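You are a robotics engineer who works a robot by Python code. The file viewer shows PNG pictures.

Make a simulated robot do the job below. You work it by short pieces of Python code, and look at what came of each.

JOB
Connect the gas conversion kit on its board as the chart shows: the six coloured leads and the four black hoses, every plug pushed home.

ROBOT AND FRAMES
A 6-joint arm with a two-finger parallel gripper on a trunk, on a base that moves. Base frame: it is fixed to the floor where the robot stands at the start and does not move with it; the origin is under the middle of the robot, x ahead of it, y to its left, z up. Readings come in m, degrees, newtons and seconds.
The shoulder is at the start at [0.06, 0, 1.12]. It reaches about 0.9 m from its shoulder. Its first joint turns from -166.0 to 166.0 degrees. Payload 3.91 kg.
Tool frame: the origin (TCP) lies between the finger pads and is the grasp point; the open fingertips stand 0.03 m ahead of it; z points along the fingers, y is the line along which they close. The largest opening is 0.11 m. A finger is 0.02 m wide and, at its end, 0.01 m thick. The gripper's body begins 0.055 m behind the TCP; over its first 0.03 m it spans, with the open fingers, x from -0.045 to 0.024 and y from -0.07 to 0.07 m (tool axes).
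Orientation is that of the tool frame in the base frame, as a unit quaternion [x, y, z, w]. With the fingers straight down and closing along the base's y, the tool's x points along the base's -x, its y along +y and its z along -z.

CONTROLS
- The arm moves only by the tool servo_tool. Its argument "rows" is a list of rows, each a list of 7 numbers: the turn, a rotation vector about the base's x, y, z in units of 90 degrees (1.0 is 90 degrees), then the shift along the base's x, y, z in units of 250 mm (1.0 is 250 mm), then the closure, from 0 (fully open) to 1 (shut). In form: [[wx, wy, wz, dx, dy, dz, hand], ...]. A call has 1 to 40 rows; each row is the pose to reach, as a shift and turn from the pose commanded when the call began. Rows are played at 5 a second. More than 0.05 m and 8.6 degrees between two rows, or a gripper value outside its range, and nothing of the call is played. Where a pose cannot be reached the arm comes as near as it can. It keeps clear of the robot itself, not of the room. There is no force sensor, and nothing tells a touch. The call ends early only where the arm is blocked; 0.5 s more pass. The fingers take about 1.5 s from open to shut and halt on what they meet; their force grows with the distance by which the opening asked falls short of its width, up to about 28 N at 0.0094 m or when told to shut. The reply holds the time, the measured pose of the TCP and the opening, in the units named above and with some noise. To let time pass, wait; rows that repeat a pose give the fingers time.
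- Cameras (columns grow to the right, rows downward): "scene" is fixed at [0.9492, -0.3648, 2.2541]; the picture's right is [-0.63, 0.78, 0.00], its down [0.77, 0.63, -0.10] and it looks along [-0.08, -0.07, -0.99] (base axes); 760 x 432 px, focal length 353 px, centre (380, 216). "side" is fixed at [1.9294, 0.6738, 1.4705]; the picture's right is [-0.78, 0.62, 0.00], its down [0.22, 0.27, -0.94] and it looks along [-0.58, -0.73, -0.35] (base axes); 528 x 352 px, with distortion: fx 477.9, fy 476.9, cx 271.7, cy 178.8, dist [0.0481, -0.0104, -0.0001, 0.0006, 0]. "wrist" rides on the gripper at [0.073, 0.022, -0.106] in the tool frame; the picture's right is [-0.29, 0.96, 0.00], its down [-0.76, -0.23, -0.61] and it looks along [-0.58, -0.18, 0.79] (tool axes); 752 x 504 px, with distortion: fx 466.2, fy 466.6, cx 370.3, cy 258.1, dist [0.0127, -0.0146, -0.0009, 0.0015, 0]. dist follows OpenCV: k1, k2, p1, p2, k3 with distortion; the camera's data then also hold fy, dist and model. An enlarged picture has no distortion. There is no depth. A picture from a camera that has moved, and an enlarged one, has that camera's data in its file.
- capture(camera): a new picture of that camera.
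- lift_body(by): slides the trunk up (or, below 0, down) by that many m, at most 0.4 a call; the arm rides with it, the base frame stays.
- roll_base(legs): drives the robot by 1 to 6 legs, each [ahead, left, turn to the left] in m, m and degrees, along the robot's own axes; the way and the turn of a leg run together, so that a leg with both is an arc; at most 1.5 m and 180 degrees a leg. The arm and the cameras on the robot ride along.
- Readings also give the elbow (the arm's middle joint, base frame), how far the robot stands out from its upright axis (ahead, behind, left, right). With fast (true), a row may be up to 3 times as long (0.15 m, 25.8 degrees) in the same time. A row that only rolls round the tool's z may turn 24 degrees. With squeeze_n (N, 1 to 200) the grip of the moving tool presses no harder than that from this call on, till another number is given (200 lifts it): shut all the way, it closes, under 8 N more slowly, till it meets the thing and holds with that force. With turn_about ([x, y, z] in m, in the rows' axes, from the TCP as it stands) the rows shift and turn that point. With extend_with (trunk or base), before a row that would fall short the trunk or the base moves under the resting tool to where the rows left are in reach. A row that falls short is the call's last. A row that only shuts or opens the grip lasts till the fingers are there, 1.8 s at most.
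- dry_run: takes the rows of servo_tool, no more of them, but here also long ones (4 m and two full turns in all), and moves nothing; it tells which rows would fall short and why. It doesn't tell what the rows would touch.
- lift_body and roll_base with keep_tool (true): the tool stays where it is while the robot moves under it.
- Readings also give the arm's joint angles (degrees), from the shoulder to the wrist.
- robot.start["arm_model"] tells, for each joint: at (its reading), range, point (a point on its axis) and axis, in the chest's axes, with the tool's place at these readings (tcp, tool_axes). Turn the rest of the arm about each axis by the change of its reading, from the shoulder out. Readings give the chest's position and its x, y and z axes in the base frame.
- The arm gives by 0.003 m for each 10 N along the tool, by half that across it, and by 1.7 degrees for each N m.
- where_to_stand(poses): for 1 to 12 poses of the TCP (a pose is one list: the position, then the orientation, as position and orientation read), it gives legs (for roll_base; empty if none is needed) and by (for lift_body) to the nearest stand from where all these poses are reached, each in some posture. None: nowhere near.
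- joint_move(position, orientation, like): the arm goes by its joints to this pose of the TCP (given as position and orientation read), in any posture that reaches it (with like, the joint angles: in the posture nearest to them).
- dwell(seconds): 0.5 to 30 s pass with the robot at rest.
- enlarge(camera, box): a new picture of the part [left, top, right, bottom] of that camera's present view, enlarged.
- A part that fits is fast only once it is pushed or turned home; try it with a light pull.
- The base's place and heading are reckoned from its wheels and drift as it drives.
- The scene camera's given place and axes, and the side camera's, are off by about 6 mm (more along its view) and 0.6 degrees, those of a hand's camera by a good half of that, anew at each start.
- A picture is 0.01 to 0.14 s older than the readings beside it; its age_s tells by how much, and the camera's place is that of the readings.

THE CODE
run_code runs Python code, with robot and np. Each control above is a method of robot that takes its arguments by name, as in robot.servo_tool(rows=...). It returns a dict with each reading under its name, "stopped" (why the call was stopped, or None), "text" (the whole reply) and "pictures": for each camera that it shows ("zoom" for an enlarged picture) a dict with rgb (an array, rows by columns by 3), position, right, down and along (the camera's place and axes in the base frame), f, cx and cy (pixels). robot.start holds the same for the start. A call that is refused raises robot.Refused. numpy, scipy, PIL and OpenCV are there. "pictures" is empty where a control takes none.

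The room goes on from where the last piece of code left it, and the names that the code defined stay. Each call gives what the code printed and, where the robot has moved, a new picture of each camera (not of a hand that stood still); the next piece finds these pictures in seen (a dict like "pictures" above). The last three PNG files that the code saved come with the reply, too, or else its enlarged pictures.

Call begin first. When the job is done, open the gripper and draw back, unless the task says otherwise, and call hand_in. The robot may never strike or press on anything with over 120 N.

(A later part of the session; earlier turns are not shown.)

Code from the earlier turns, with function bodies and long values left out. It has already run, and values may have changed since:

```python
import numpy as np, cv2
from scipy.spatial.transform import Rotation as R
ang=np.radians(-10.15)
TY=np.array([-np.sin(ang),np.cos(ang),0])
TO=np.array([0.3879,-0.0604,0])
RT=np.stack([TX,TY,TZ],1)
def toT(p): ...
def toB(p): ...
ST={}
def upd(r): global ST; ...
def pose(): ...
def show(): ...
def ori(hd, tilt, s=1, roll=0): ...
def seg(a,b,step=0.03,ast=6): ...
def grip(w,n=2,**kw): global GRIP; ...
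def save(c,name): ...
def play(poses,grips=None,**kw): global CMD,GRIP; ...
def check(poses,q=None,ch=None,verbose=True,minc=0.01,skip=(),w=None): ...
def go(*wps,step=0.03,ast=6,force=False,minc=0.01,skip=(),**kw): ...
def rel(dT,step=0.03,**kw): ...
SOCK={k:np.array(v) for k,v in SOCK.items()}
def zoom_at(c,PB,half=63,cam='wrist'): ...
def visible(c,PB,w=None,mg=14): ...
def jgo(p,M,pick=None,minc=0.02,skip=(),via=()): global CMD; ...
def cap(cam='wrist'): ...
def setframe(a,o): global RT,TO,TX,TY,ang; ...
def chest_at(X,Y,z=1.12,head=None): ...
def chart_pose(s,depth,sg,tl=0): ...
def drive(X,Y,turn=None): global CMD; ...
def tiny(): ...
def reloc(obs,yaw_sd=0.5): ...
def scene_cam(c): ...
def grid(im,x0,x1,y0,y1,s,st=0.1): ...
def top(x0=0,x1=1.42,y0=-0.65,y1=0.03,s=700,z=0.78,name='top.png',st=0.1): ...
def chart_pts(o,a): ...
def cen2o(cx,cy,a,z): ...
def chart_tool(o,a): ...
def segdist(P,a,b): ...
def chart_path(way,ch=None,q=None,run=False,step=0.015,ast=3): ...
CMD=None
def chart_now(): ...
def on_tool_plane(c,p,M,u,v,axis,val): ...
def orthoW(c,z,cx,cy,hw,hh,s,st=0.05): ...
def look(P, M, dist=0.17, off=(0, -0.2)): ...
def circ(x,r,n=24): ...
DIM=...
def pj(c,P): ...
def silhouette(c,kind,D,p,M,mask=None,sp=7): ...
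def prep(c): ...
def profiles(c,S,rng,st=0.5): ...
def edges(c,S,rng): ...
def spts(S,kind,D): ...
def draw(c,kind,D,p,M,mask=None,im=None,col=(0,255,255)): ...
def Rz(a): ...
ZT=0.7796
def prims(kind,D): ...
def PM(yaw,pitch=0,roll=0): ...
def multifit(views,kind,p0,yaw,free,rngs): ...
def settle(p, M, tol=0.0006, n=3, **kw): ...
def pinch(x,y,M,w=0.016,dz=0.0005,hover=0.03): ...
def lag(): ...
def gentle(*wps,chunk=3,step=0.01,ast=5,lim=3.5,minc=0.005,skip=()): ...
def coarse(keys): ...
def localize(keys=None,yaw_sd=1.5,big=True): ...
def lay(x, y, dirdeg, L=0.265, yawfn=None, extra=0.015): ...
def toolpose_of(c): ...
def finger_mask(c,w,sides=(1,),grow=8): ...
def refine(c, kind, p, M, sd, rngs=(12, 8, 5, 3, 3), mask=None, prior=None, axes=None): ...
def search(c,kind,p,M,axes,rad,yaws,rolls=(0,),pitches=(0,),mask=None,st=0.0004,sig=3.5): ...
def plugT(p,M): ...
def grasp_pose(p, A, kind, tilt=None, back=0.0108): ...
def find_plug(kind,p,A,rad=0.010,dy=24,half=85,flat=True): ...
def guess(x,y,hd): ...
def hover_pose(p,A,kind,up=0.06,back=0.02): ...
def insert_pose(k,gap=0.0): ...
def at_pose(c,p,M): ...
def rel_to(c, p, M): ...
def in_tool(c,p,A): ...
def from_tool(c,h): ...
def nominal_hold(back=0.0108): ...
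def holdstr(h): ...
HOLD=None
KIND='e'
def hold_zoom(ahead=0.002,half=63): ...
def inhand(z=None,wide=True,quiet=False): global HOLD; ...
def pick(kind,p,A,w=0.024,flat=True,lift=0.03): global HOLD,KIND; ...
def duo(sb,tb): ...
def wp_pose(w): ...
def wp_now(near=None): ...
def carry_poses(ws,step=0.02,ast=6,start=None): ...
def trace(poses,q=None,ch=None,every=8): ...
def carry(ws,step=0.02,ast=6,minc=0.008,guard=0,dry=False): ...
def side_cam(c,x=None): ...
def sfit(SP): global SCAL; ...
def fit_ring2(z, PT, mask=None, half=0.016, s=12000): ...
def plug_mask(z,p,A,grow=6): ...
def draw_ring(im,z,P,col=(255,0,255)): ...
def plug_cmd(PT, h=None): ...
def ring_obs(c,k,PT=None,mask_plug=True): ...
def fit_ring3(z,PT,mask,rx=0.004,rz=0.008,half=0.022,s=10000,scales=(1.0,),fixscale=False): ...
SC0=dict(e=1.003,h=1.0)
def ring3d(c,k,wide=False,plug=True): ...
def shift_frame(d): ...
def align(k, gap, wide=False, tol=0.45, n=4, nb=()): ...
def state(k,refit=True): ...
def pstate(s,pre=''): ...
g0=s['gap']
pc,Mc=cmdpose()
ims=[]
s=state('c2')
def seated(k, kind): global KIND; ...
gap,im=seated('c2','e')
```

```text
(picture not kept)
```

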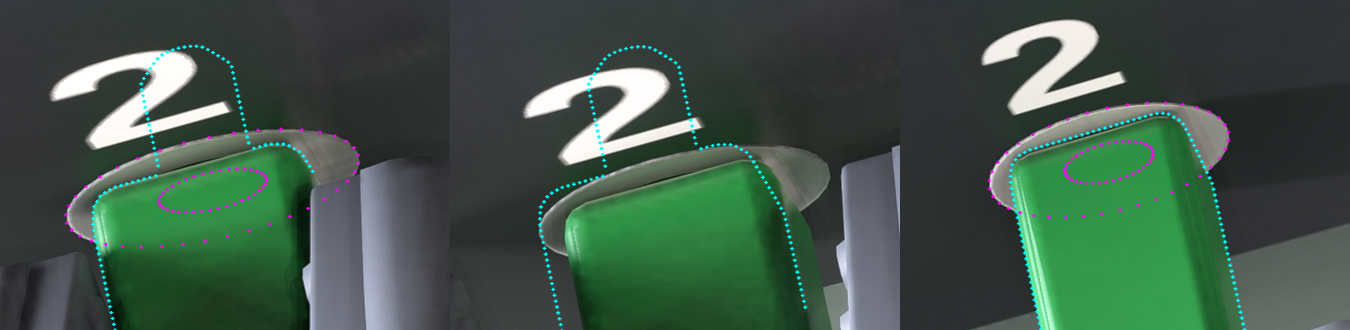

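```python
tiny()
def cmdpose():
    p,M=pose()
    if CMD is not None and np.linalg.norm(CMD[0]-p)<0.03 and np.linalg.norm(R.from_matrix(M@CMD[1].T).as_rotvec())<0.12: return CMD
    return p,M
DONE={'c2':'green'}
NB=dict(c1=('c2','c3'),c2=('c1','c3'),c3=('c2','c4'),c4=('c3','c2'),cV=(),cP=(),V=(),P=(),hA=('hB','hC'),hB=('hA','hC'),hC=('hB','hD'),hD=('hC','hB'),eA=('eB','eC'),eB=('eA','eC'),eC=('eB','eD'),eD=('eC','eB'),m1=('m2',),m2=('m1','m3'),m3=('m2','m4'),m4=('m3',))
def nudge(p,M,step=0.0015):
    r=play(seg(cmdpose(),(p,M),step,2))
    if r.get('stopped'): raise RuntimeError('blocked')
def push(k,maxlag=9.5):
    global PUSH
    pin=DIM[KIND][4]*1000;s=state(k);g0=s['gap'];pc,Mc=cmdpose();PUSH=(pc,Mc,g0);log=['%.1f'%g0]
    if not pin+0.5<g0<pin+5: save(s['im'],'a.png');raise RuntimeError('start gap %.1f'%g0)
    g=pin-2.5;prev=g0
    while True:
        nudge(pc-TY*(g0-g)*1e-3,Mc);s=state(k);log.append('%.1f>%.2f'%(g,s['gap']))
        over=s['gap']-g+s['slip'][0]
        if s['gap']>pin-1.2 and over>3:
            print(' '.join(log));pstate(s);save(s['im'],'a.png');nudge(pc,Mc);raise RuntimeError('pin did not enter')
        if not np.isfinite(s['gap']) or over>maxlag or s['slip'][0]<-2.0:
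            print(' '.join(log));pstate(s);save(s['im'],'a.png');nudge(pc-TY*(g0-g-3)*1e-3,Mc);raise RuntimeError('push stopped')
        if s['gap']<0.45 and abs(prev-s['gap'])<0.12 and over>3: break
        prev=s['gap'];g-=2.5 if over<2 and s['gap']>3 else 1.5 if s['gap']>0.45 else 1.0
    print('  push',' '.join(log),'slip',s['slip'][:2].round(1))
    gh=s['gap'];g_free=gh+s['slip'][0]
    nudge(pc-TY*(g0-g_free-1.8)*1e-3,Mc,0.003);s=state(k);print('  light pull: gap %.2f'%s['gap'])
    if not s['gap']<gh+0.25: save(s['im'],'a.png');raise RuntimeError('came back under the light pull')
    nudge(pc-TY*(g0-g_free)*1e-3,Mc,0.003)
    return s
def release(k,name):
    global HOLD
    grip(0.023);rel([0,0.008,0.02],step=0.007,minc=-0.012);rel([0,0.02,0.012],step=0.012,minc=-0.002)
    HOLD=None;DONE[k]=name
    gap,im=seated(k,'h' if k[0] in'hm' else 'e');return im
def insert(k,name):
    nb=tuple(j for j in NB[k] if j not in DONE);pin=DIM[KIND][4]
    align(k,pin+0.011,wide=True,nb=nb,tol=1,n=1)
    inl,im1=inhand(hold_zoom(-0.008,80),wide=False)
    if inl<0.45: save(im1,'a.png');raise RuntimeError('unsure of hold')
    e,f=align(k,pin+0.0028,nb=nb,n=5)
    if max(abs(e[0]),abs(e[2]))>0.8: raise RuntimeError('not aligned')
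    push(k);im2=release(k,name)
    save(cv2.resize(np.hstack([im1[:,130:620],im2[:,130:620]]),None,fx=0.6,fy=0.6,interpolation=cv2.INTER_AREA),'a.png')
def preins(k,hd=-90,gap=0.03): return (SOCK[k][0],SOCK[k][1]+gap,SOCK[k][2],hd,45)
def fetch(kind,x,y,hd,w=0.024,flat=True,rad=0.012,dy=24,lift=0.03,branch=None):
    p,A=guess(x,y,hd);grip(0.05,squeeze_n=200)
    jgo(*hover_pose(p,A,kind),pick=branch or(lambda q:q[4]>0),minc=0.012)
    p,A,inl,im=find_plug(kind,p,A,rad,dy,flat=flat)
    if inl<0.7: save(im,'a.png');raise RuntimeError('unsure of plug')
    return pick(kind,p,A,w,flat,lift)
HOLD=None
rel([0,0.1,0.12])
drive(0.62,0.345)
fetch('e',0.463,-0.362,-90);show()
```

```text
off by 0.003399465786674885 0.3858395896748696
robot at T [0.6173 0.3381 0.    ] -89.53106200093491
plug (0.4638 -0.3582 z-0.5) hd -89.5 pitch 0.1 roll -0.3 score 5.3 inl 0.93 n 152
near (0.4635 -0.3569 z+0.5) hd -89.6 pitch 0.2 roll -0.3 inl 0.99
hold fwd +2.0 left -0.3 up -1.6 | yaw +0.0 pitch +2.9 roll -0.5 inl 0.74 n 99 w 0.0128
T [ 0.4605 -0.325   0.8388] z [ 0.0085 -0.7108 -0.7033] x [ 0.0027 -0.7033  0.7108] w 0.0128 q [18.8, 68.5, 0.0, 78.3, 126.4, 17.0, 38.7] trunk [-0.56, 0.03]
at 401 s; pictures: scene, wrist, side, t.png, a.png
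```

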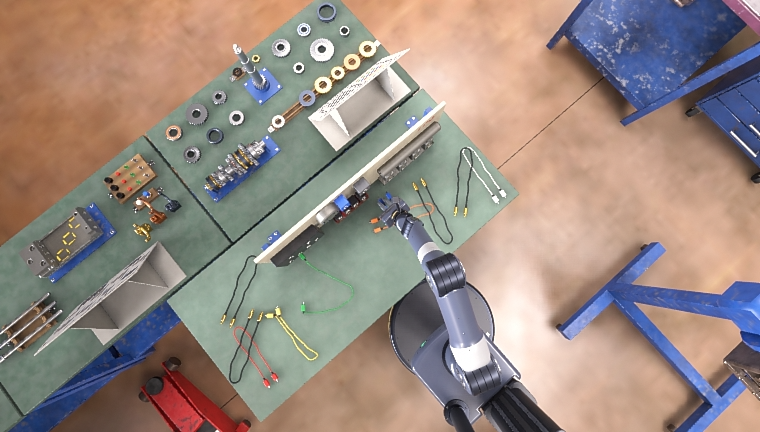

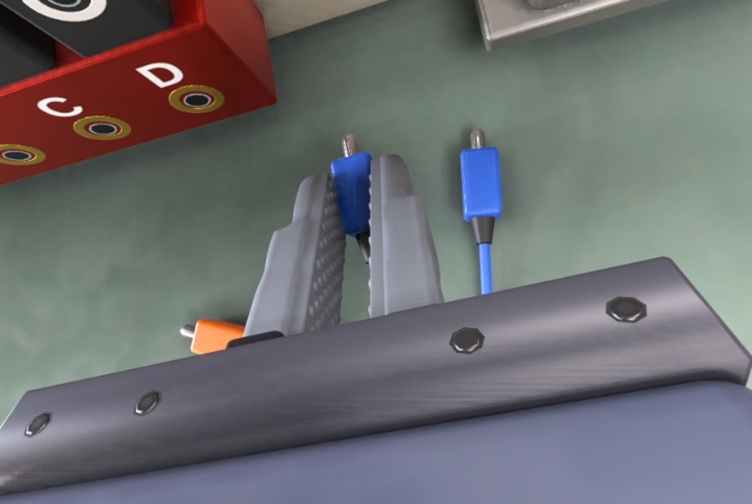

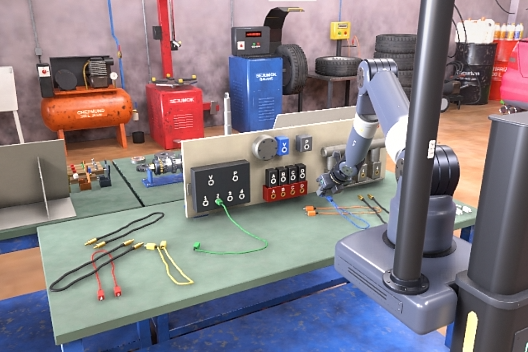

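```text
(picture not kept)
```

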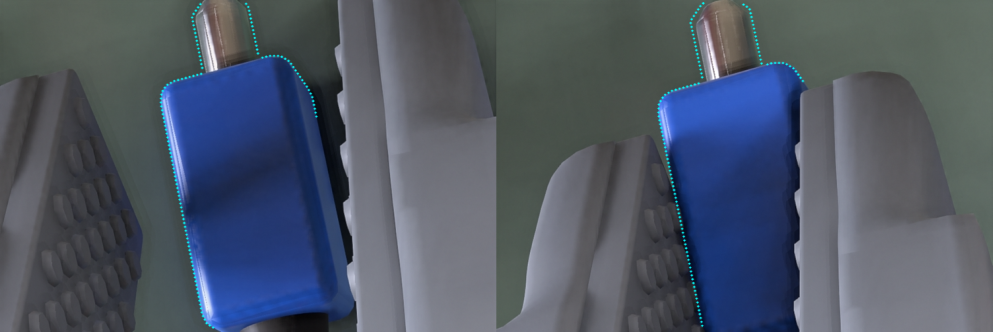

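```python
tiny()
def inhand(z=None,wide=False,quiet=False,free=False):
    global HOLD
    z=hold_zoom(-0.008,80) if z is None else z;m=finger_mask(z,ST['width'],(1,),3);p,A=from_tool(z,HOLD);old=HOLD
    if wide: s,p,A=search(z,KIND,p,A,A,0.004,[0],mask=m,st=0.0002,sig=2.5)
    p,A,inl,n=refine(z,KIND,p,A,[8,8,0.004,0.004,0.004,3],mask=m,rngs=(8,5,3,3))
    p2,A2,inl2,n2=refine(z,KIND,p,A,[8,8,4,0.01,8,3],mask=m,rngs=(6,4,3,3))
    HOLD=in_tool(z,*((p2,A2) if free else (p,A)));f=in_tool(z,p2,A2);d=HOLD[1].T@(f[0]-HOLD[0])*1000
    if not quiet: print(holdstr(HOLD),'inl %.2f n %d w %.4f | moved %.2f | free fit: up %+.1f pitch %+.1f inl %.2f'%(inl,n,ST['width'],np.linalg.norm(HOLD[0]-old[0])*1000,d[2],np.degrees(np.arcsin((HOLD[1].T@f[1])[2,0])),inl2))
    return (inl2 if free else inl),draw(z,KIND,DIM[KIND],*from_tool(z,HOLD),m)
def pick(kind,p,A,w=0.024,flat=True,lift=0.03):
    global HOLD,KIND
    KIND=kind;grip(w,squeeze_n=200)
    g,M=grasp_pose(p,A,kind);go((g+[0,0,0.012],M),step=0.02,minc=0.003)
    c=cap();z=zoom_at(c,p-A[:,0]*0.01,half=80);m=finger_mask(z,ST['width'],(1,-1),2)
    s,p1,A1=search(z,kind,p,A,RT,0.004,[-4,0,4],mask=m)
    p1,A1,inl,n=refine(z,kind,p1,A1,[50,50,0.05 if flat else 1,0.1 if flat or kind=='h' else 10,0.2 if flat else 3,50],mask=m,axes=RT)
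    print('near',plugT(p1,A1),'inl %.2f'%inl)
    im1=draw(z,kind,DIM[kind],p1,A1,m)
    if inl<0.55: save(im1,'a.png');raise RuntimeError('unsure of plug')
    g,M=grasp_pose(p1,A1,kind)
    if flat: g[2]+=ZT+0.007-max(p1[2],ZT+0.007)-0.0007-0.0014
    gc,Mc=rel_to(z,g,M);play(seg(cmdpose(),(gc+[0,0,0.012],Mc),0.01)+seg((gc+[0,0,0.012],Mc),(gc,Mc),0.005))
    wd=grip(0.0,n=2);n=nominal_hold()
    if not 0.0095<wd<0.0155: raise RuntimeError('width %.4f'%wd)
    tM=pose()[1];A2=tM.T@A1;pt=np.degrees(np.arcsin((n[1].T@A2)[2,0]))
    HOLD=(n[0]+n[1][:,2]*(0.0007 if flat else 0),n[1]@PM(0,pt))
    inhand(wide=True,quiet=True)
    rel([0,0,lift],step=0.008,minc=-0.006)
    inl,im2=inhand();save(cv2.resize(np.hstack([im1[:,130:620],im2[:,130:620]]),None,fx=0.6,fy=0.6,interpolation=cv2.INTER_AREA),'a.png');return inl
HOLD=nominal_hold();inhand(wide=True)
carry([(0.47,-0.3,0.92,-85,45),(0.47,-0.2,1.05,-75,45),(0.45,-0.16,1.2,-70,45),(0.43,-0.18,1.3,-70,45),(0.42,-0.22,1.38,-70,45)],step=0.013,guard=4);upd(robot.dwell(seconds=1));show()
save(duo([270,130,422,238],[340,170,460,270]),'a.png')
```

```text
hold fwd +1.1 left -0.6 up +0.0 | yaw +0.8 pitch -0.0 roll +0.0 inl 0.68 n 104 w 0.0128 | moved 1.24 | free fit: up +0.2 pitch -0.1 inl 0.69
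T [ 0.4082 -0.1902  1.4022] z [ 0.2454 -0.6659 -0.7045] x [ 0.2407 -0.6621  0.7097] w 0.0128 q [37.5, 19.7, 0.0, 52.5, 37.3, 81.4, 125.8] trunk [-0.56, 0.03]
at 419 s; pictures: scene, wrist, side, t.png, a.png
```

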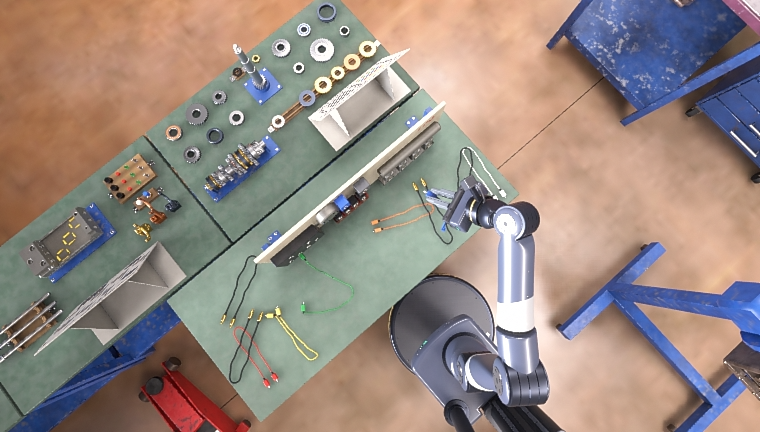

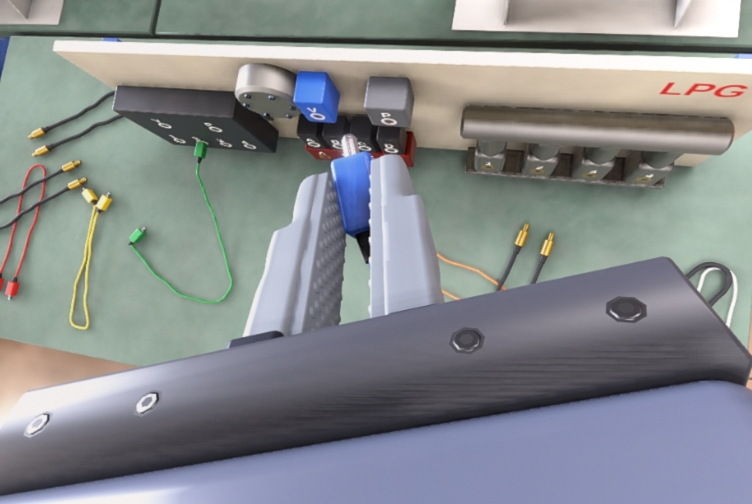

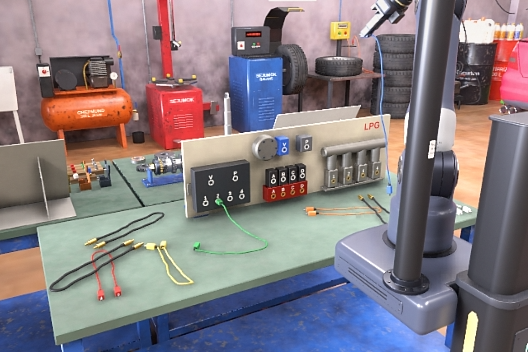

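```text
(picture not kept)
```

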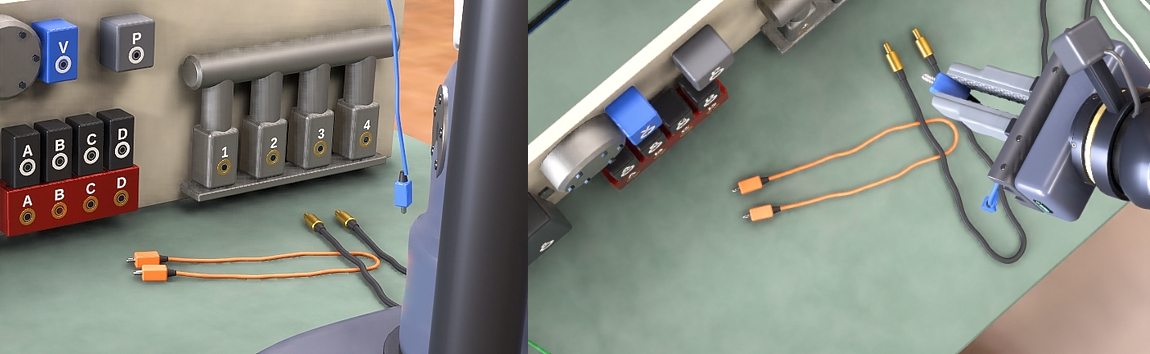

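```python
tiny()
carry([(0.52,-0.15,1.35,-50,25),(0.6,-0.11,1.31,-10,0),(0.65,-0.10,1.31,90,0),(0.68,-0.12,1.31,200,0),(0.69,-0.22,1.33,240,35),(0.68,-0.3,1.32,245,45)],step=0.025,ast=7);upd(robot.dwell(seconds=1.5))
carry([(0.67,-0.31,1.3,245,45),(0.67,-0.29,1.26,245,45),(0.67,-0.22,1.2,245,45),(0.67,-0.16,1.1,245,45),(0.70,-0.15,0.99,245,45),(0.75,-0.22,0.91,255,45),(0.759,-0.33,0.865,270,45),preins('c4',270)],step=0.015)
show();insert('c4','blue')
```

```text
T [ 0.7572 -0.3348  0.8678] z [ 0.0029 -0.7086 -0.7056] x [-0.0025 -0.7056  0.7086] w 0.0128 q [-16.4, 65.1, 0.0, 78.5, -123.0, 13.7, -44.3] trunk [-0.56, 0.03]
  tip-hole x -0.30 z -0.30 y 17.6 | axis x +0.8 z -0.0 | ring dz -1.5 inl 1.00 yaw -0.13 spacing 0.9989
  tip-hole x +0.08 z +0.46 y 11.2 | axis x +0.5 z -0.1 | ring dz -2.3 inl 1.00
hold fwd +1.3 left -0.7 up -0.0 | yaw +0.6 pitch +0.0 roll +0.0 inl 0.74 n 98 w 0.0128 | moved 0.21 | free fit: up -0.9 pitch +4.4 inl 0.88
  tip-hole x -0.04 z +0.44 y 11.0 | axis x +0.1 z -0.1 | ring dz -2.2 inl 1.00 yaw 0.14 spacing 0.9962
  tip-hole x -0.32 z -0.76 y 3.7 | axis x -0.4 z -0.2 | ring dz -1.5 inl 0.93
  tip-hole x +0.36 z +1.07 y 2.9 | axis x +0.0 z +0.1 | ring dz -1.0 inl 0.85
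  tip-hole x +0.05 z -0.07 y 2.6 | axis x +0.0 z +0.3 | ring dz -1.2 inl 0.85
  push 11.8 6.5>7.87 4.0>6.30 2.5>5.90 1.0>5.04 -0.5>4.49 -2.0>4.42 -3.5>1.03 -5.0>-0.01 -6.0>-0.04 slip [-0.   0.1]
  light pull: gap -0.00
c4 seated gap -0.02 x -0.00 plug 0.97 ring 0.32
at 458 s; pictures: scene, wrist, side, t.png, a.png
```

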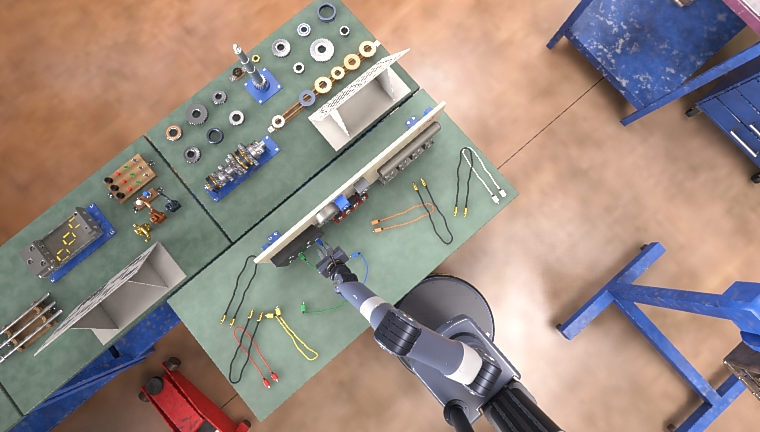

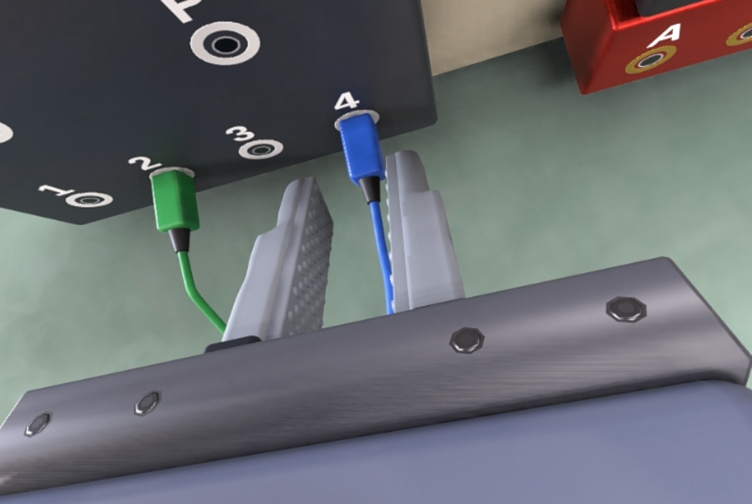

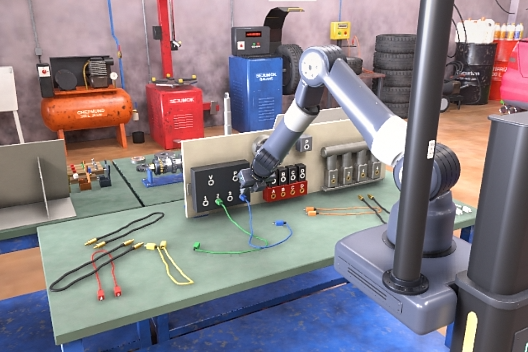

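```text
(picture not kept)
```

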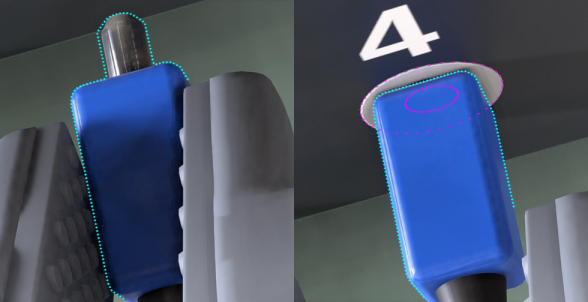

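```python
tiny()
import inspect
_align_gain=0.7
def align(k,gap,wide=False,tol=0.45,n=4,nb=()):
    for it in range(n+1):
        c=cap();f=ring3d(c,k,wide and it==0)
        if f is None or f['inl']<0.4: save(c,'a.png');raise RuntimeError('ring not found %s'%(None if f is None else f['inl']))
        QB=toB(f['Q']);shift_frame(f['Q']-SOCK[k]);Q=toT(QB);s=''
        if it==0 and nb:
            G=[(j,ring3d(c,j)) for j in nb if visible(c,toB(SOCK[j]),mg=30)];G=[(j,g) for j,g in G if g and g['inl']>0.7]
            if G:
                X=np.array([Q]+[g['o']+(g['P']-g['o'])*(Q[2]+SOCK[j][2]-SOCK[k][2]-g['o'][2])/(g['P'][2]-g['o'][2]) for j,g in G]);Xn=np.array([SOCK[k]]+[SOCK[j] for j,g in G])
                yw=np.arctan(np.polyfit(X[:,0],X[:,1],1)[0]);s=' yaw %.2f spacing %.4f'%(np.degrees(yw),np.polyfit(Xn[:,0],X[:,0],1)[0])
                if abs(yw)<0.06: setframe(ang+yw*0.7,TO);setframe(ang,QB*[1,1,0]-RT@(SOCK[k]*[1,1,0]));Q=toT(QB)
        p,A=from_tool(c,HOLD);tip=toT(p+A[:,0]*DIM[KIND][4]);e=(tip-Q)*1000;a=RT.T@A[:,0]
        want=(gap-DIM[KIND][4])*1000
        last=it==n or(abs(e[0])<tol and abs(e[2])<tol and abs(e[1]-want)<1.1 and abs(a[0])<0.02 and abs(a[2])<0.02)
        if last or it==0: print('  %d tip-hole x %+.1f z %+.1f y %.1f axis %+.1f %+.1f ring dz %+.1f inl %.2f'%(it,e[0],e[2],e[1],np.degrees(a[0]),np.degrees(a[2]),(Q[2]-SOCK[k][2])*1000,f['inl'])+s)
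        if last: break
        if abs(a[0])<0.012 and abs(a[2])<0.012:
            d=np.array([-e[0],want-e[1],-e[2]])*1e-3;d*=np.where(np.abs(d)<0.002,_align_gain,1);cp,cM=cmdpose();gc,Mc=cp+RT@d,cM
        else: gc,Mc=rel_to(c,*plug_cmd(Q+[0,gap,0]))
        ps=seg(cmdpose(),(gc,Mc),0.008,4)
        if not check(ps,minc=-0.001)[0]: raise RuntimeError('path bad')
        if play(ps).get('stopped'): raise RuntimeError('blocked')
    return e,f
rel([0,0.1,0.12])
drive(0.72,0.345)
fetch('e',0.562,-0.279,-25);show()
carry([(0.58,-0.27,0.9,-25,45),(0.6,-0.22,1.05,-30,45),(0.58,-0.18,1.2,-40,45),(0.56,-0.17,1.35,-50,45)],step=0.015,guard=4);upd(robot.dwell(seconds=1))
save(top(0.1,1.2,-0.45,0.03,700,name=None),'b.png')
```

```text
robot at T [0.7219 0.3506 0.    ] -89.84045825039769
plug (0.5626 -0.2743 z-1.0) hd -28.2 pitch 0.0 roll -0.5 score 5.8 inl 1.00 n 156
near (0.5636 -0.2734 z-1.0) hd -28.3 pitch -0.1 roll -0.5 inl 0.99
hold fwd -0.2 left -0.4 up +0.7 | yaw +0.9 pitch -0.1 roll +0.0 inl 0.68 n 95 w 0.0133 | moved 0.04 | free fit: up +0.1 pitch +3.5 inl 0.74
T [ 0.5355 -0.26    0.8376] z [ 0.6241 -0.3332 -0.7067] x [ 0.6228 -0.3339  0.7075] w 0.0133 q [33.2, 76.6, 0.0, 55.9, 51.5, 64.4, 54.4] trunk [-0.56, 0.03]
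at 492 s; pictures: scene, wrist, side, t.png, a.png, b.png
```

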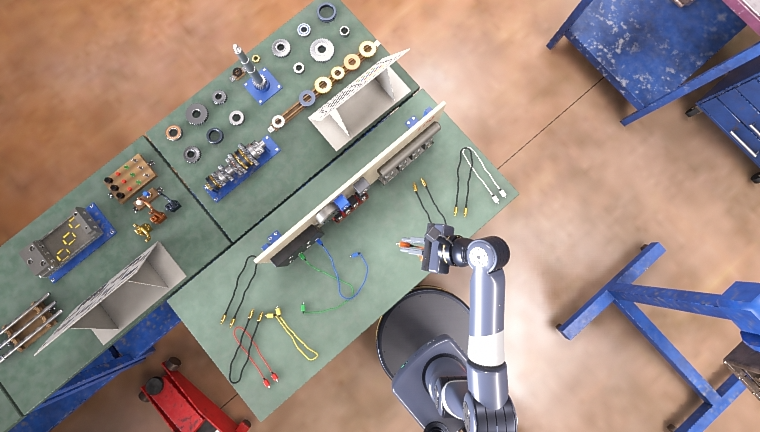

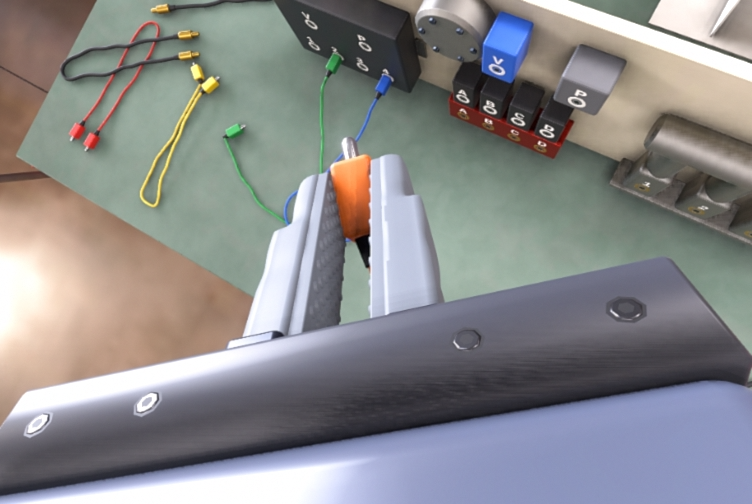

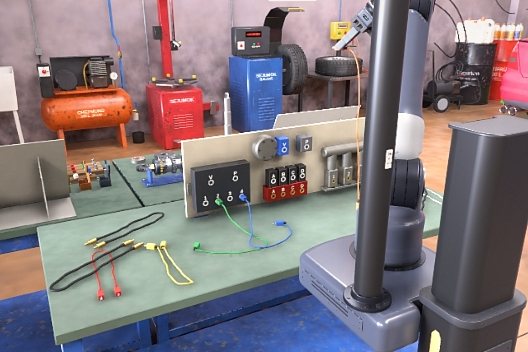

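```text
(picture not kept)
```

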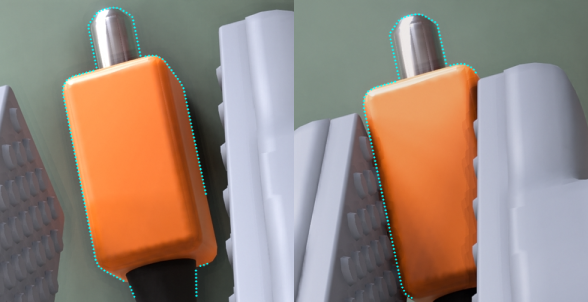

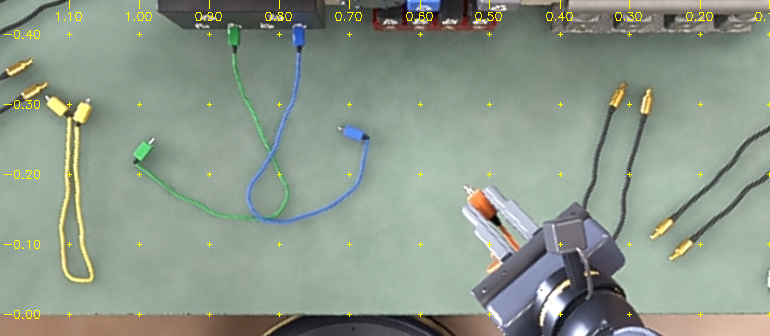

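```python
tiny()
def putdown():
    global HOLD
    grip(0.024);rel([0,0,0.08],minc=-0.006);HOLD=None
ws=[(0.57,-0.075,1.32,-45,40),(0.565,-0.075,1.29,-45,40),(0.59,-0.07,1.26,-40,40),(0.68,-0.06,1.19,-30,45),(0.8,-0.055,1.07,-20,45),(0.92,-0.055,0.92,-10,45),(0.99,-0.055,0.82,-10,45),(1.01,-0.055,0.7895,-10,45)]
carry(ws,step=0.016,minc=0.0005);show();putdown()
carry([(0.9,-0.1,1.05,-30,45)],step=0.04)
save(top(0.1,1.2,-0.45,0.03,700,name=None),'b.png')
```

```text
T [ 0.9783 -0.054   0.8102] z [ 0.6936 -0.1164 -0.7109] x [ 0.6993 -0.1276  0.7033] w 0.0133 q [-19.6, 66.4, 0.0, 105.6, 111.5, 41.5, 11.1] trunk [-0.56, 0.03]
at 510 s; pictures: scene, wrist, side, t.png, b.png
```

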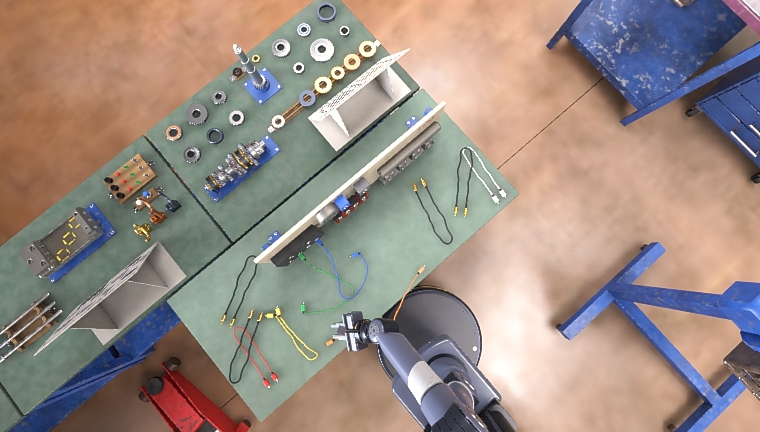

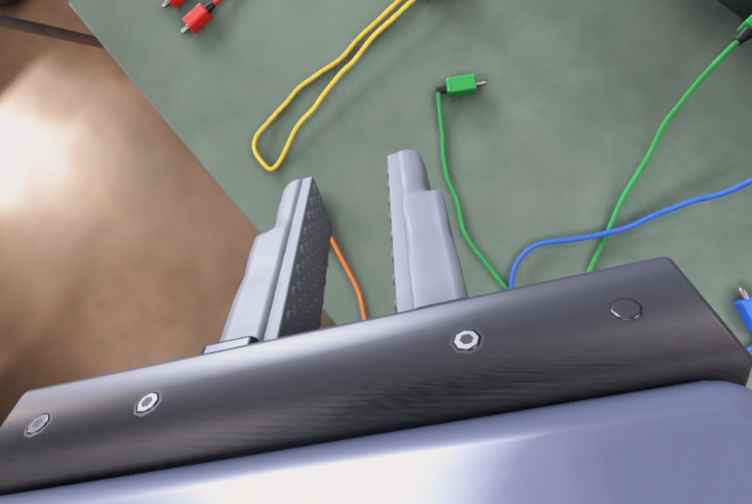

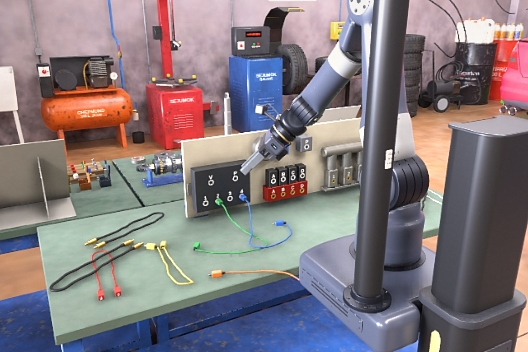

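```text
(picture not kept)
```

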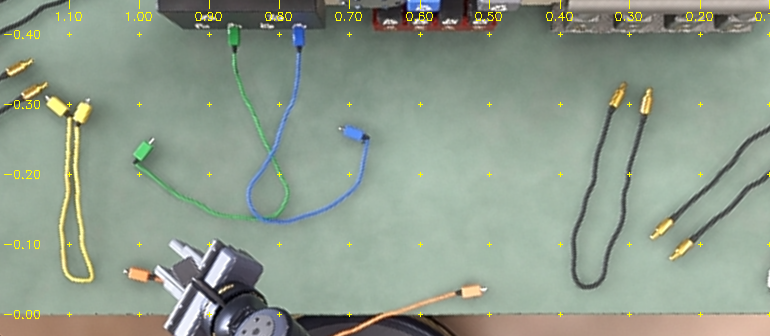

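```python
tiny()
carry([(0.7,-0.08,1.0,-10,10),(0.6,-0.06,0.98,90,0),(0.52,-0.05,0.95,170,25)],step=0.03,ast=7)
fetch('e',0.503,-0.036,185,lift=0.012);show()
w=wp_now(185)
carry([(0.47,-0.075,0.80,188,45),(0.44,-0.08,0.795,188,45),(0.44,-0.08,0.7885,188,45)],step=0.008,minc=-0.002);putdown()
carry([(0.45,-0.15,1.0,188,30)],step=0.04)
save(top(0.1,1.2,-0.45,0.03,700,name=None),'b.png')
```

```text
plug (0.5120 -0.0306 z-0.1) hd -172.4 pitch 0.3 roll -0.4 score 5.4 inl 1.00 n 140
near (0.5116 -0.0301 z-0.1) hd -172.6 pitch 0.3 roll -0.4 inl 0.92
hold fwd -0.5 left -0.5 up +0.7 | yaw +0.4 pitch -0.1 roll +0.0 inl 0.63 n 94 w 0.0131 | moved 0.03 | free fit: up +0.4 pitch +3.6 inl 0.70
T [ 0.5447 -0.0248  0.8186] z [-0.7043 -0.0979 -0.7031] x [-0.6968 -0.0937  0.7111] w 0.0131 q [6.4, 65.1, 0.0, 113.4, -103.0, 44.9, -1.7] trunk [-0.56, 0.03]
at 530 s; pictures: scene, wrist, side, t.png, a.png, b.png
```

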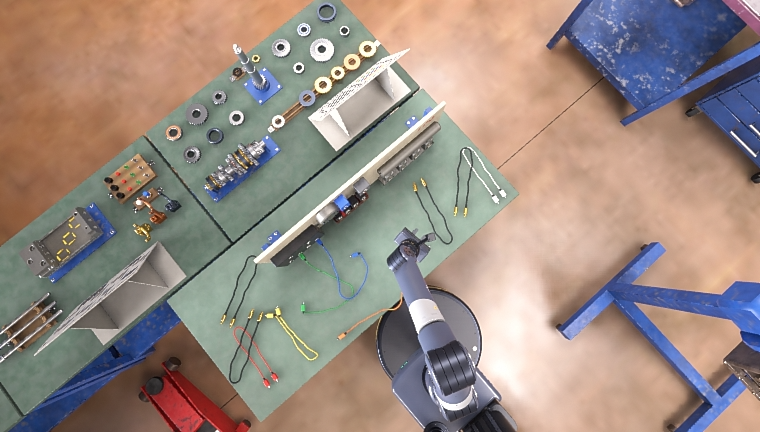

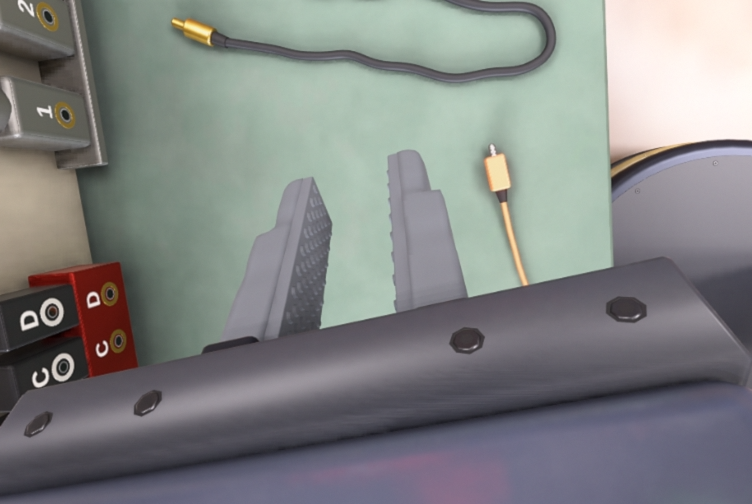

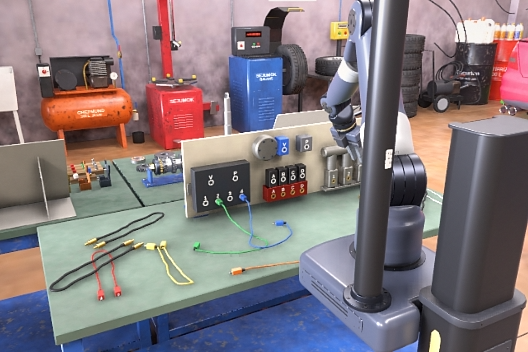

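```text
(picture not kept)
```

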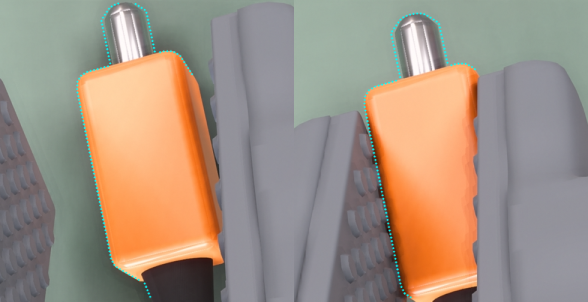

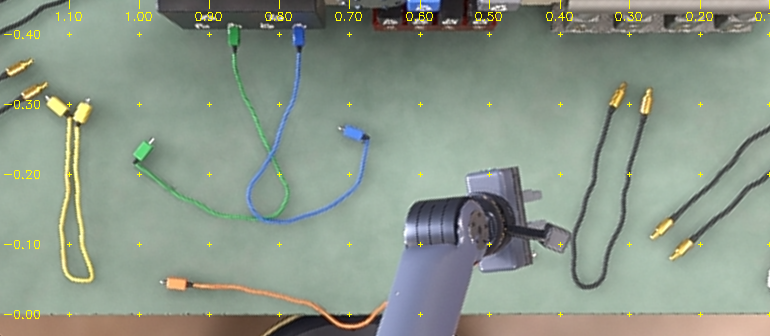

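```python
tiny()
jgo(*look([0.7,-0.02,ZT],ori(180,20,1),0.33,(0,-0.25)),pick=lambda q:q[4]>0);grip(0.1)
c=cap();save(orthoW(c,ZT+0.002,0.7,-0.03,0.16,0.08,2500),'a.png')
```

```text
at 535 s; pictures: scene, wrist, side, t.png, a.png
```

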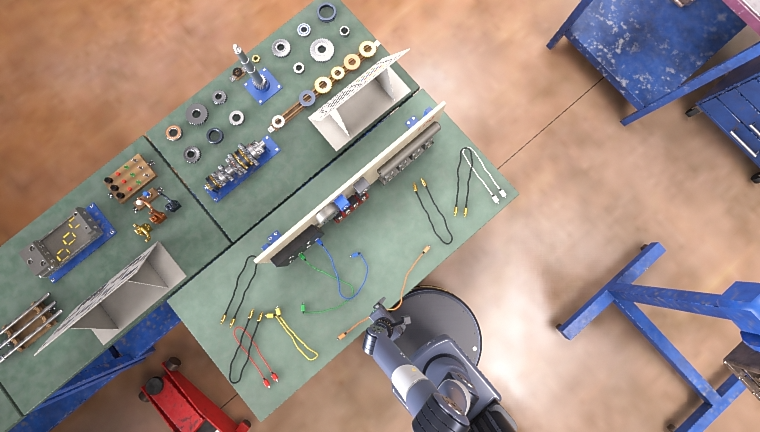

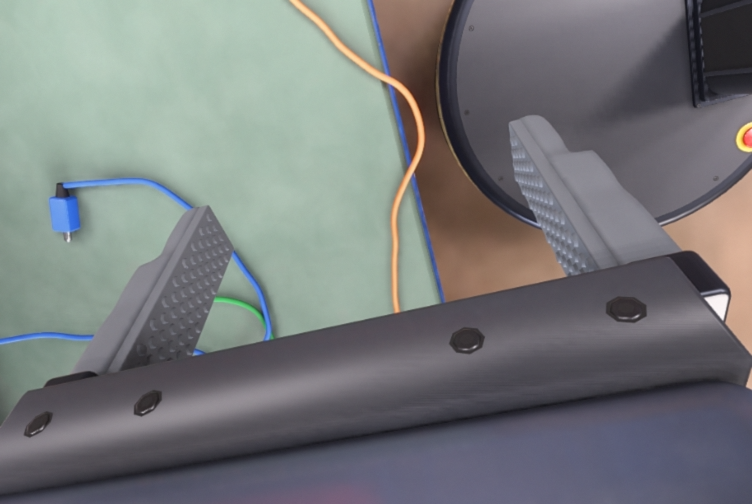

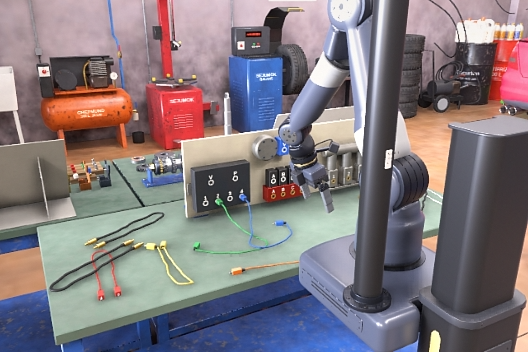

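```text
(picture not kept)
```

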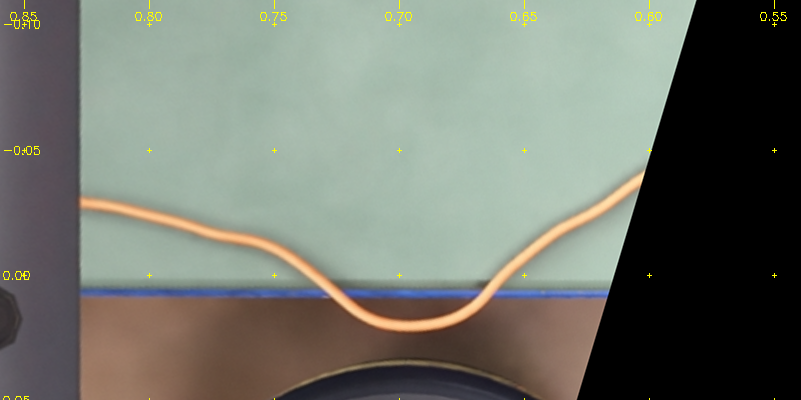

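```python
tiny()
M=ori(217,0,1);go((toB([0.647,-0.02,0.88]),M))
pinch(0.647,-0.0115,M)
rel([0,-0.005,0.02],step=0.008,minc=-0.004);rel([0.0,-0.045,0.0],step=0.008,minc=-0.004);rel([0,0,-0.016],step=0.008,minc=-0.004)
grip(0.016);rel([0,0,0.1],minc=-0.004)
carry([(0.55,-0.15,1.02,120,0),(0.5,-0.15,1.02,0,10),(0.45,-0.2,1.0,-70,40)],step=0.03,ast=7)
drive(0.53,0.35)
save(top(0.0,1.1,-0.45,0.03,700,name=None),'b.png')
```

```text
at [-0.8398 -0.4119  0.8   ]
width 0.0024
off by 0.003165412542123346 0.11836846352653387
robot at T [0.5233 0.3504 0.    ] -90.04045825039769
at 561 s; pictures: scene, wrist, side, t.png, b.png
```

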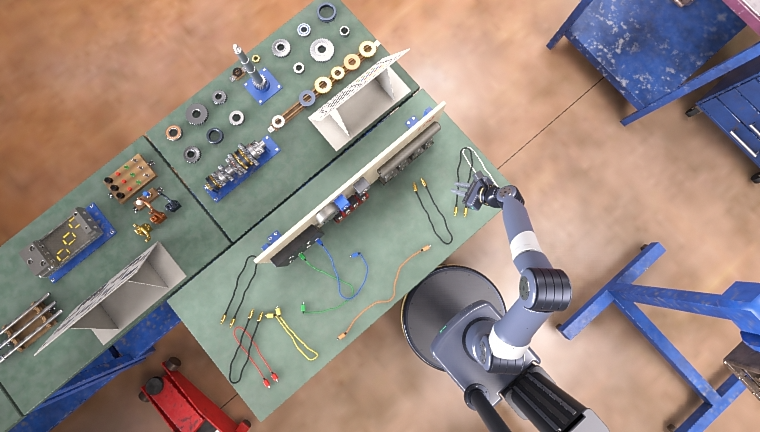

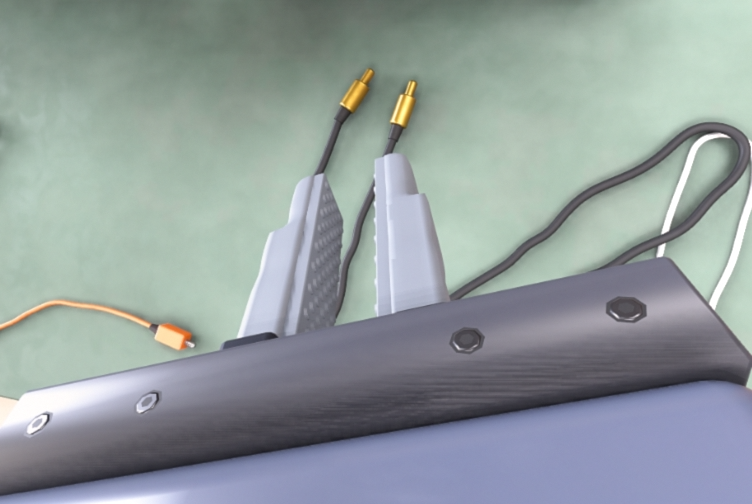

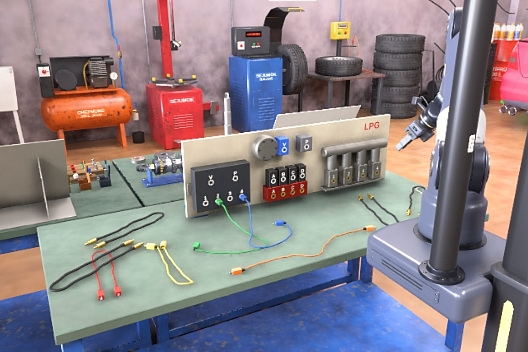

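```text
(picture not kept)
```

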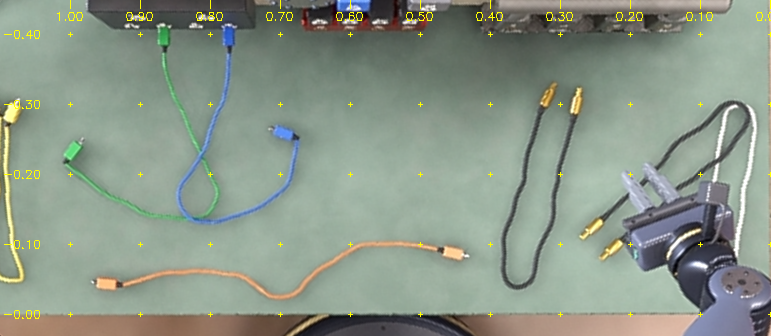

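```python
tiny()
for i,k in enumerate(('m1','m2','m3','m4')): SOCK[k]=np.array([0.375-0.07*i,-0.395,0.8350])
for i,k in enumerate('DCBA'): SOCK['h'+k]=np.array([0.515+0.04*i,-0.395,0.821]);SOCK['e'+k]=np.array([0.515+0.04*i,-0.395,0.879])
for k in('c1','c2','c3','c4'): SOCK[k][2]=0.8443
for k in('cV','cP'): SOCK[k][2]=0.9143
fetch('h',0.272,-0.31,-97);show()
carry([(0.29,-0.33,0.83,-92,45),preins('m2',gap=0.034)],step=0.012)
e,f=align('m2',0.026,wide=True,nb=('m1','m3'),tol=1,n=1)
e,f=align('m2',0.026,nb=('m1','m3'),n=0);print(f['sx'],f['sz'],f['di'])
z=f['z'];save(draw_ring(z['rgb'].copy(),z,f['P']),'b.png')
```

```text
plug (0.2674 -0.3024 z-0.0) hd -102.7 pitch 0.1 roll -0.2 score 5.1 inl 0.94 n 189
near (0.2691 -0.3025 z+1.8) hd -102.6 pitch 0.0 roll -0.2 inl 0.93
off by 0.0032345146686738276 0.16862312945873634
hold fwd +0.6 left -0.5 up +0.7 | yaw +0.6 pitch -0.3 roll +0.0 inl 0.67 n 138 w 0.0119 | moved 0.03 | free fit: up +0.5 pitch +2.9 inl 0.71
T [ 0.273  -0.2707  0.8357] z [-0.1586 -0.6932 -0.7031] x [-0.1541 -0.686   0.7111] w 0.0119 q [27.7, 67.9, 0.0, 81.5, 141.9, 17.2, 26.2] trunk [-0.56, 0.03]
  0 tip-hole x -0.6 z +0.7 y 19.3 axis +0.7 -0.7 ring dz -2.7 inl 1.00 yaw -0.07 spacing 1.0022
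  1 tip-hole x +0.4 z -1.6 y 13.0 axis -0.2 +0.2 ring dz -1.3 inl 1.00
  0 tip-hole x +0.4 z -1.6 y 13.1 axis -0.2 +0.2 ring dz -1.3 inl 1.00 yaw -0.02 spacing 1.0026
0.9998345296462088 0.9963167172393899 -0.05506201577608109
at 573 s; pictures: scene, wrist, side, t.png, a.png, b.png
```

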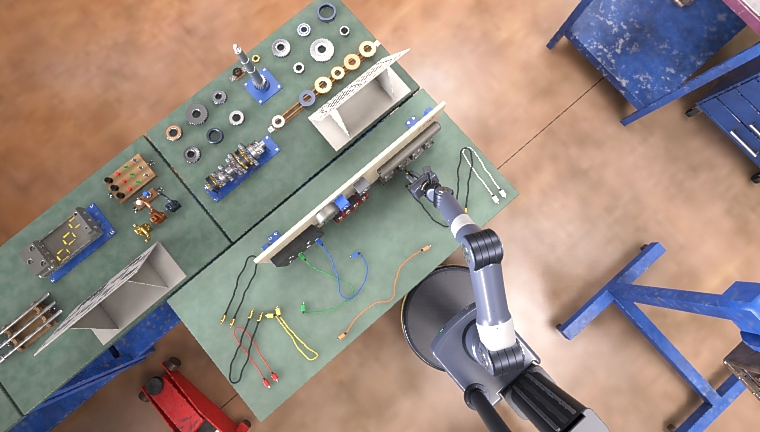

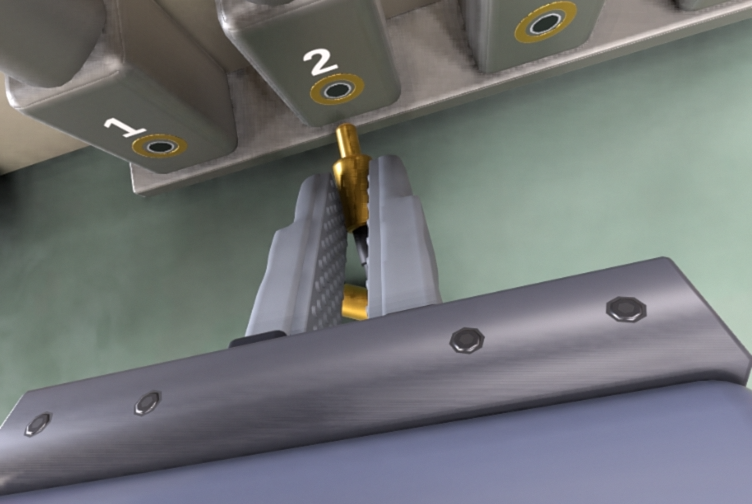

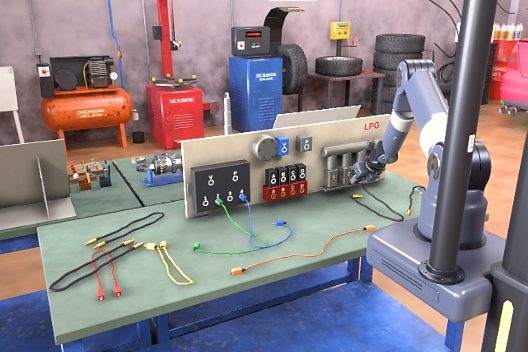

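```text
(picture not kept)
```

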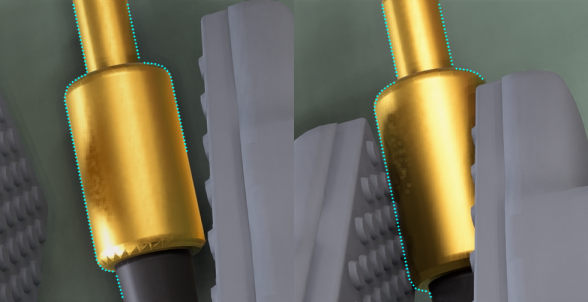

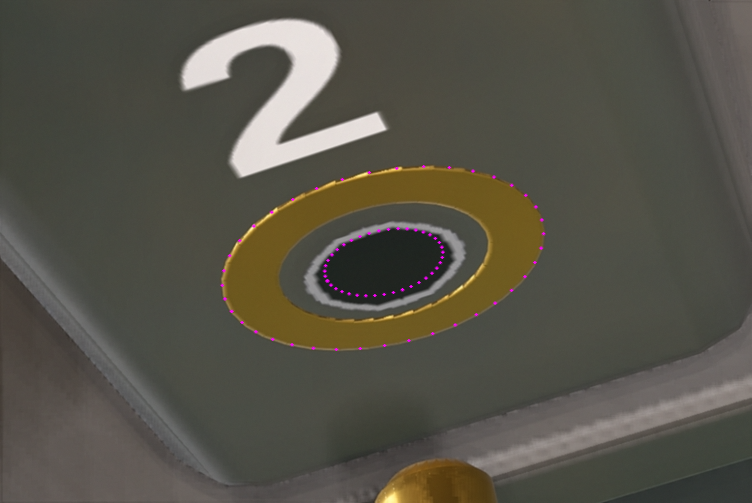

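```python
tiny()
SC0['h']=0.9978
_hz=hold_zoom
def hold_zoom(ahead=0.002,half=63):
    if KIND=='h' and half==80: ahead,half=-0.004,90
    return _hz(ahead,half)
insert('m2','hose D')
rel([0,0.08,0.1],minc=0.002)
save(top(0.0,0.7,-0.45,0.03,800,name=None),'b.png')
```

```text
0 tip-hole x +0.4 z -1.9 y 12.9 axis -0.2 +0.2 ring dz -1.0 inl 1.00 yaw 0.00 spacing 1.0004
  1 tip-hole x -0.2 z -0.2 y 10.8 axis -0.3 +0.3 ring dz -2.1 inl 1.00
hold fwd +0.8 left -0.5 up +0.7 | yaw +0.5 pitch -0.3 roll +0.0 inl 0.58 n 140 w 0.0119 | moved 0.22 | free fit: up +2.3 pitch +0.9 inl 0.74
  0 tip-hole x -0.3 z -0.2 y 10.6 axis -0.4 +0.3 ring dz -2.2 inl 1.00 yaw 0.01 spacing 0.9993
  2 tip-hole x +0.3 z -0.4 y 2.9 axis -0.4 +0.2 ring dz -0.2 inl 0.85
  push 16.1 10.4>11.71 7.9>9.23 5.4>6.60 2.9>5.75 1.4>5.23 -0.1>4.54 -1.6>3.77 -3.1>1.51 -4.6>0.05 -5.6>0.05 slip [-0.3 -0. ]
  light pull: gap 0.07
m2 seated gap -2.35 x +0.10 plug 0.77 ring 0.20
at 585 s; pictures: scene, wrist, side, t.png, a.png, b.png
```

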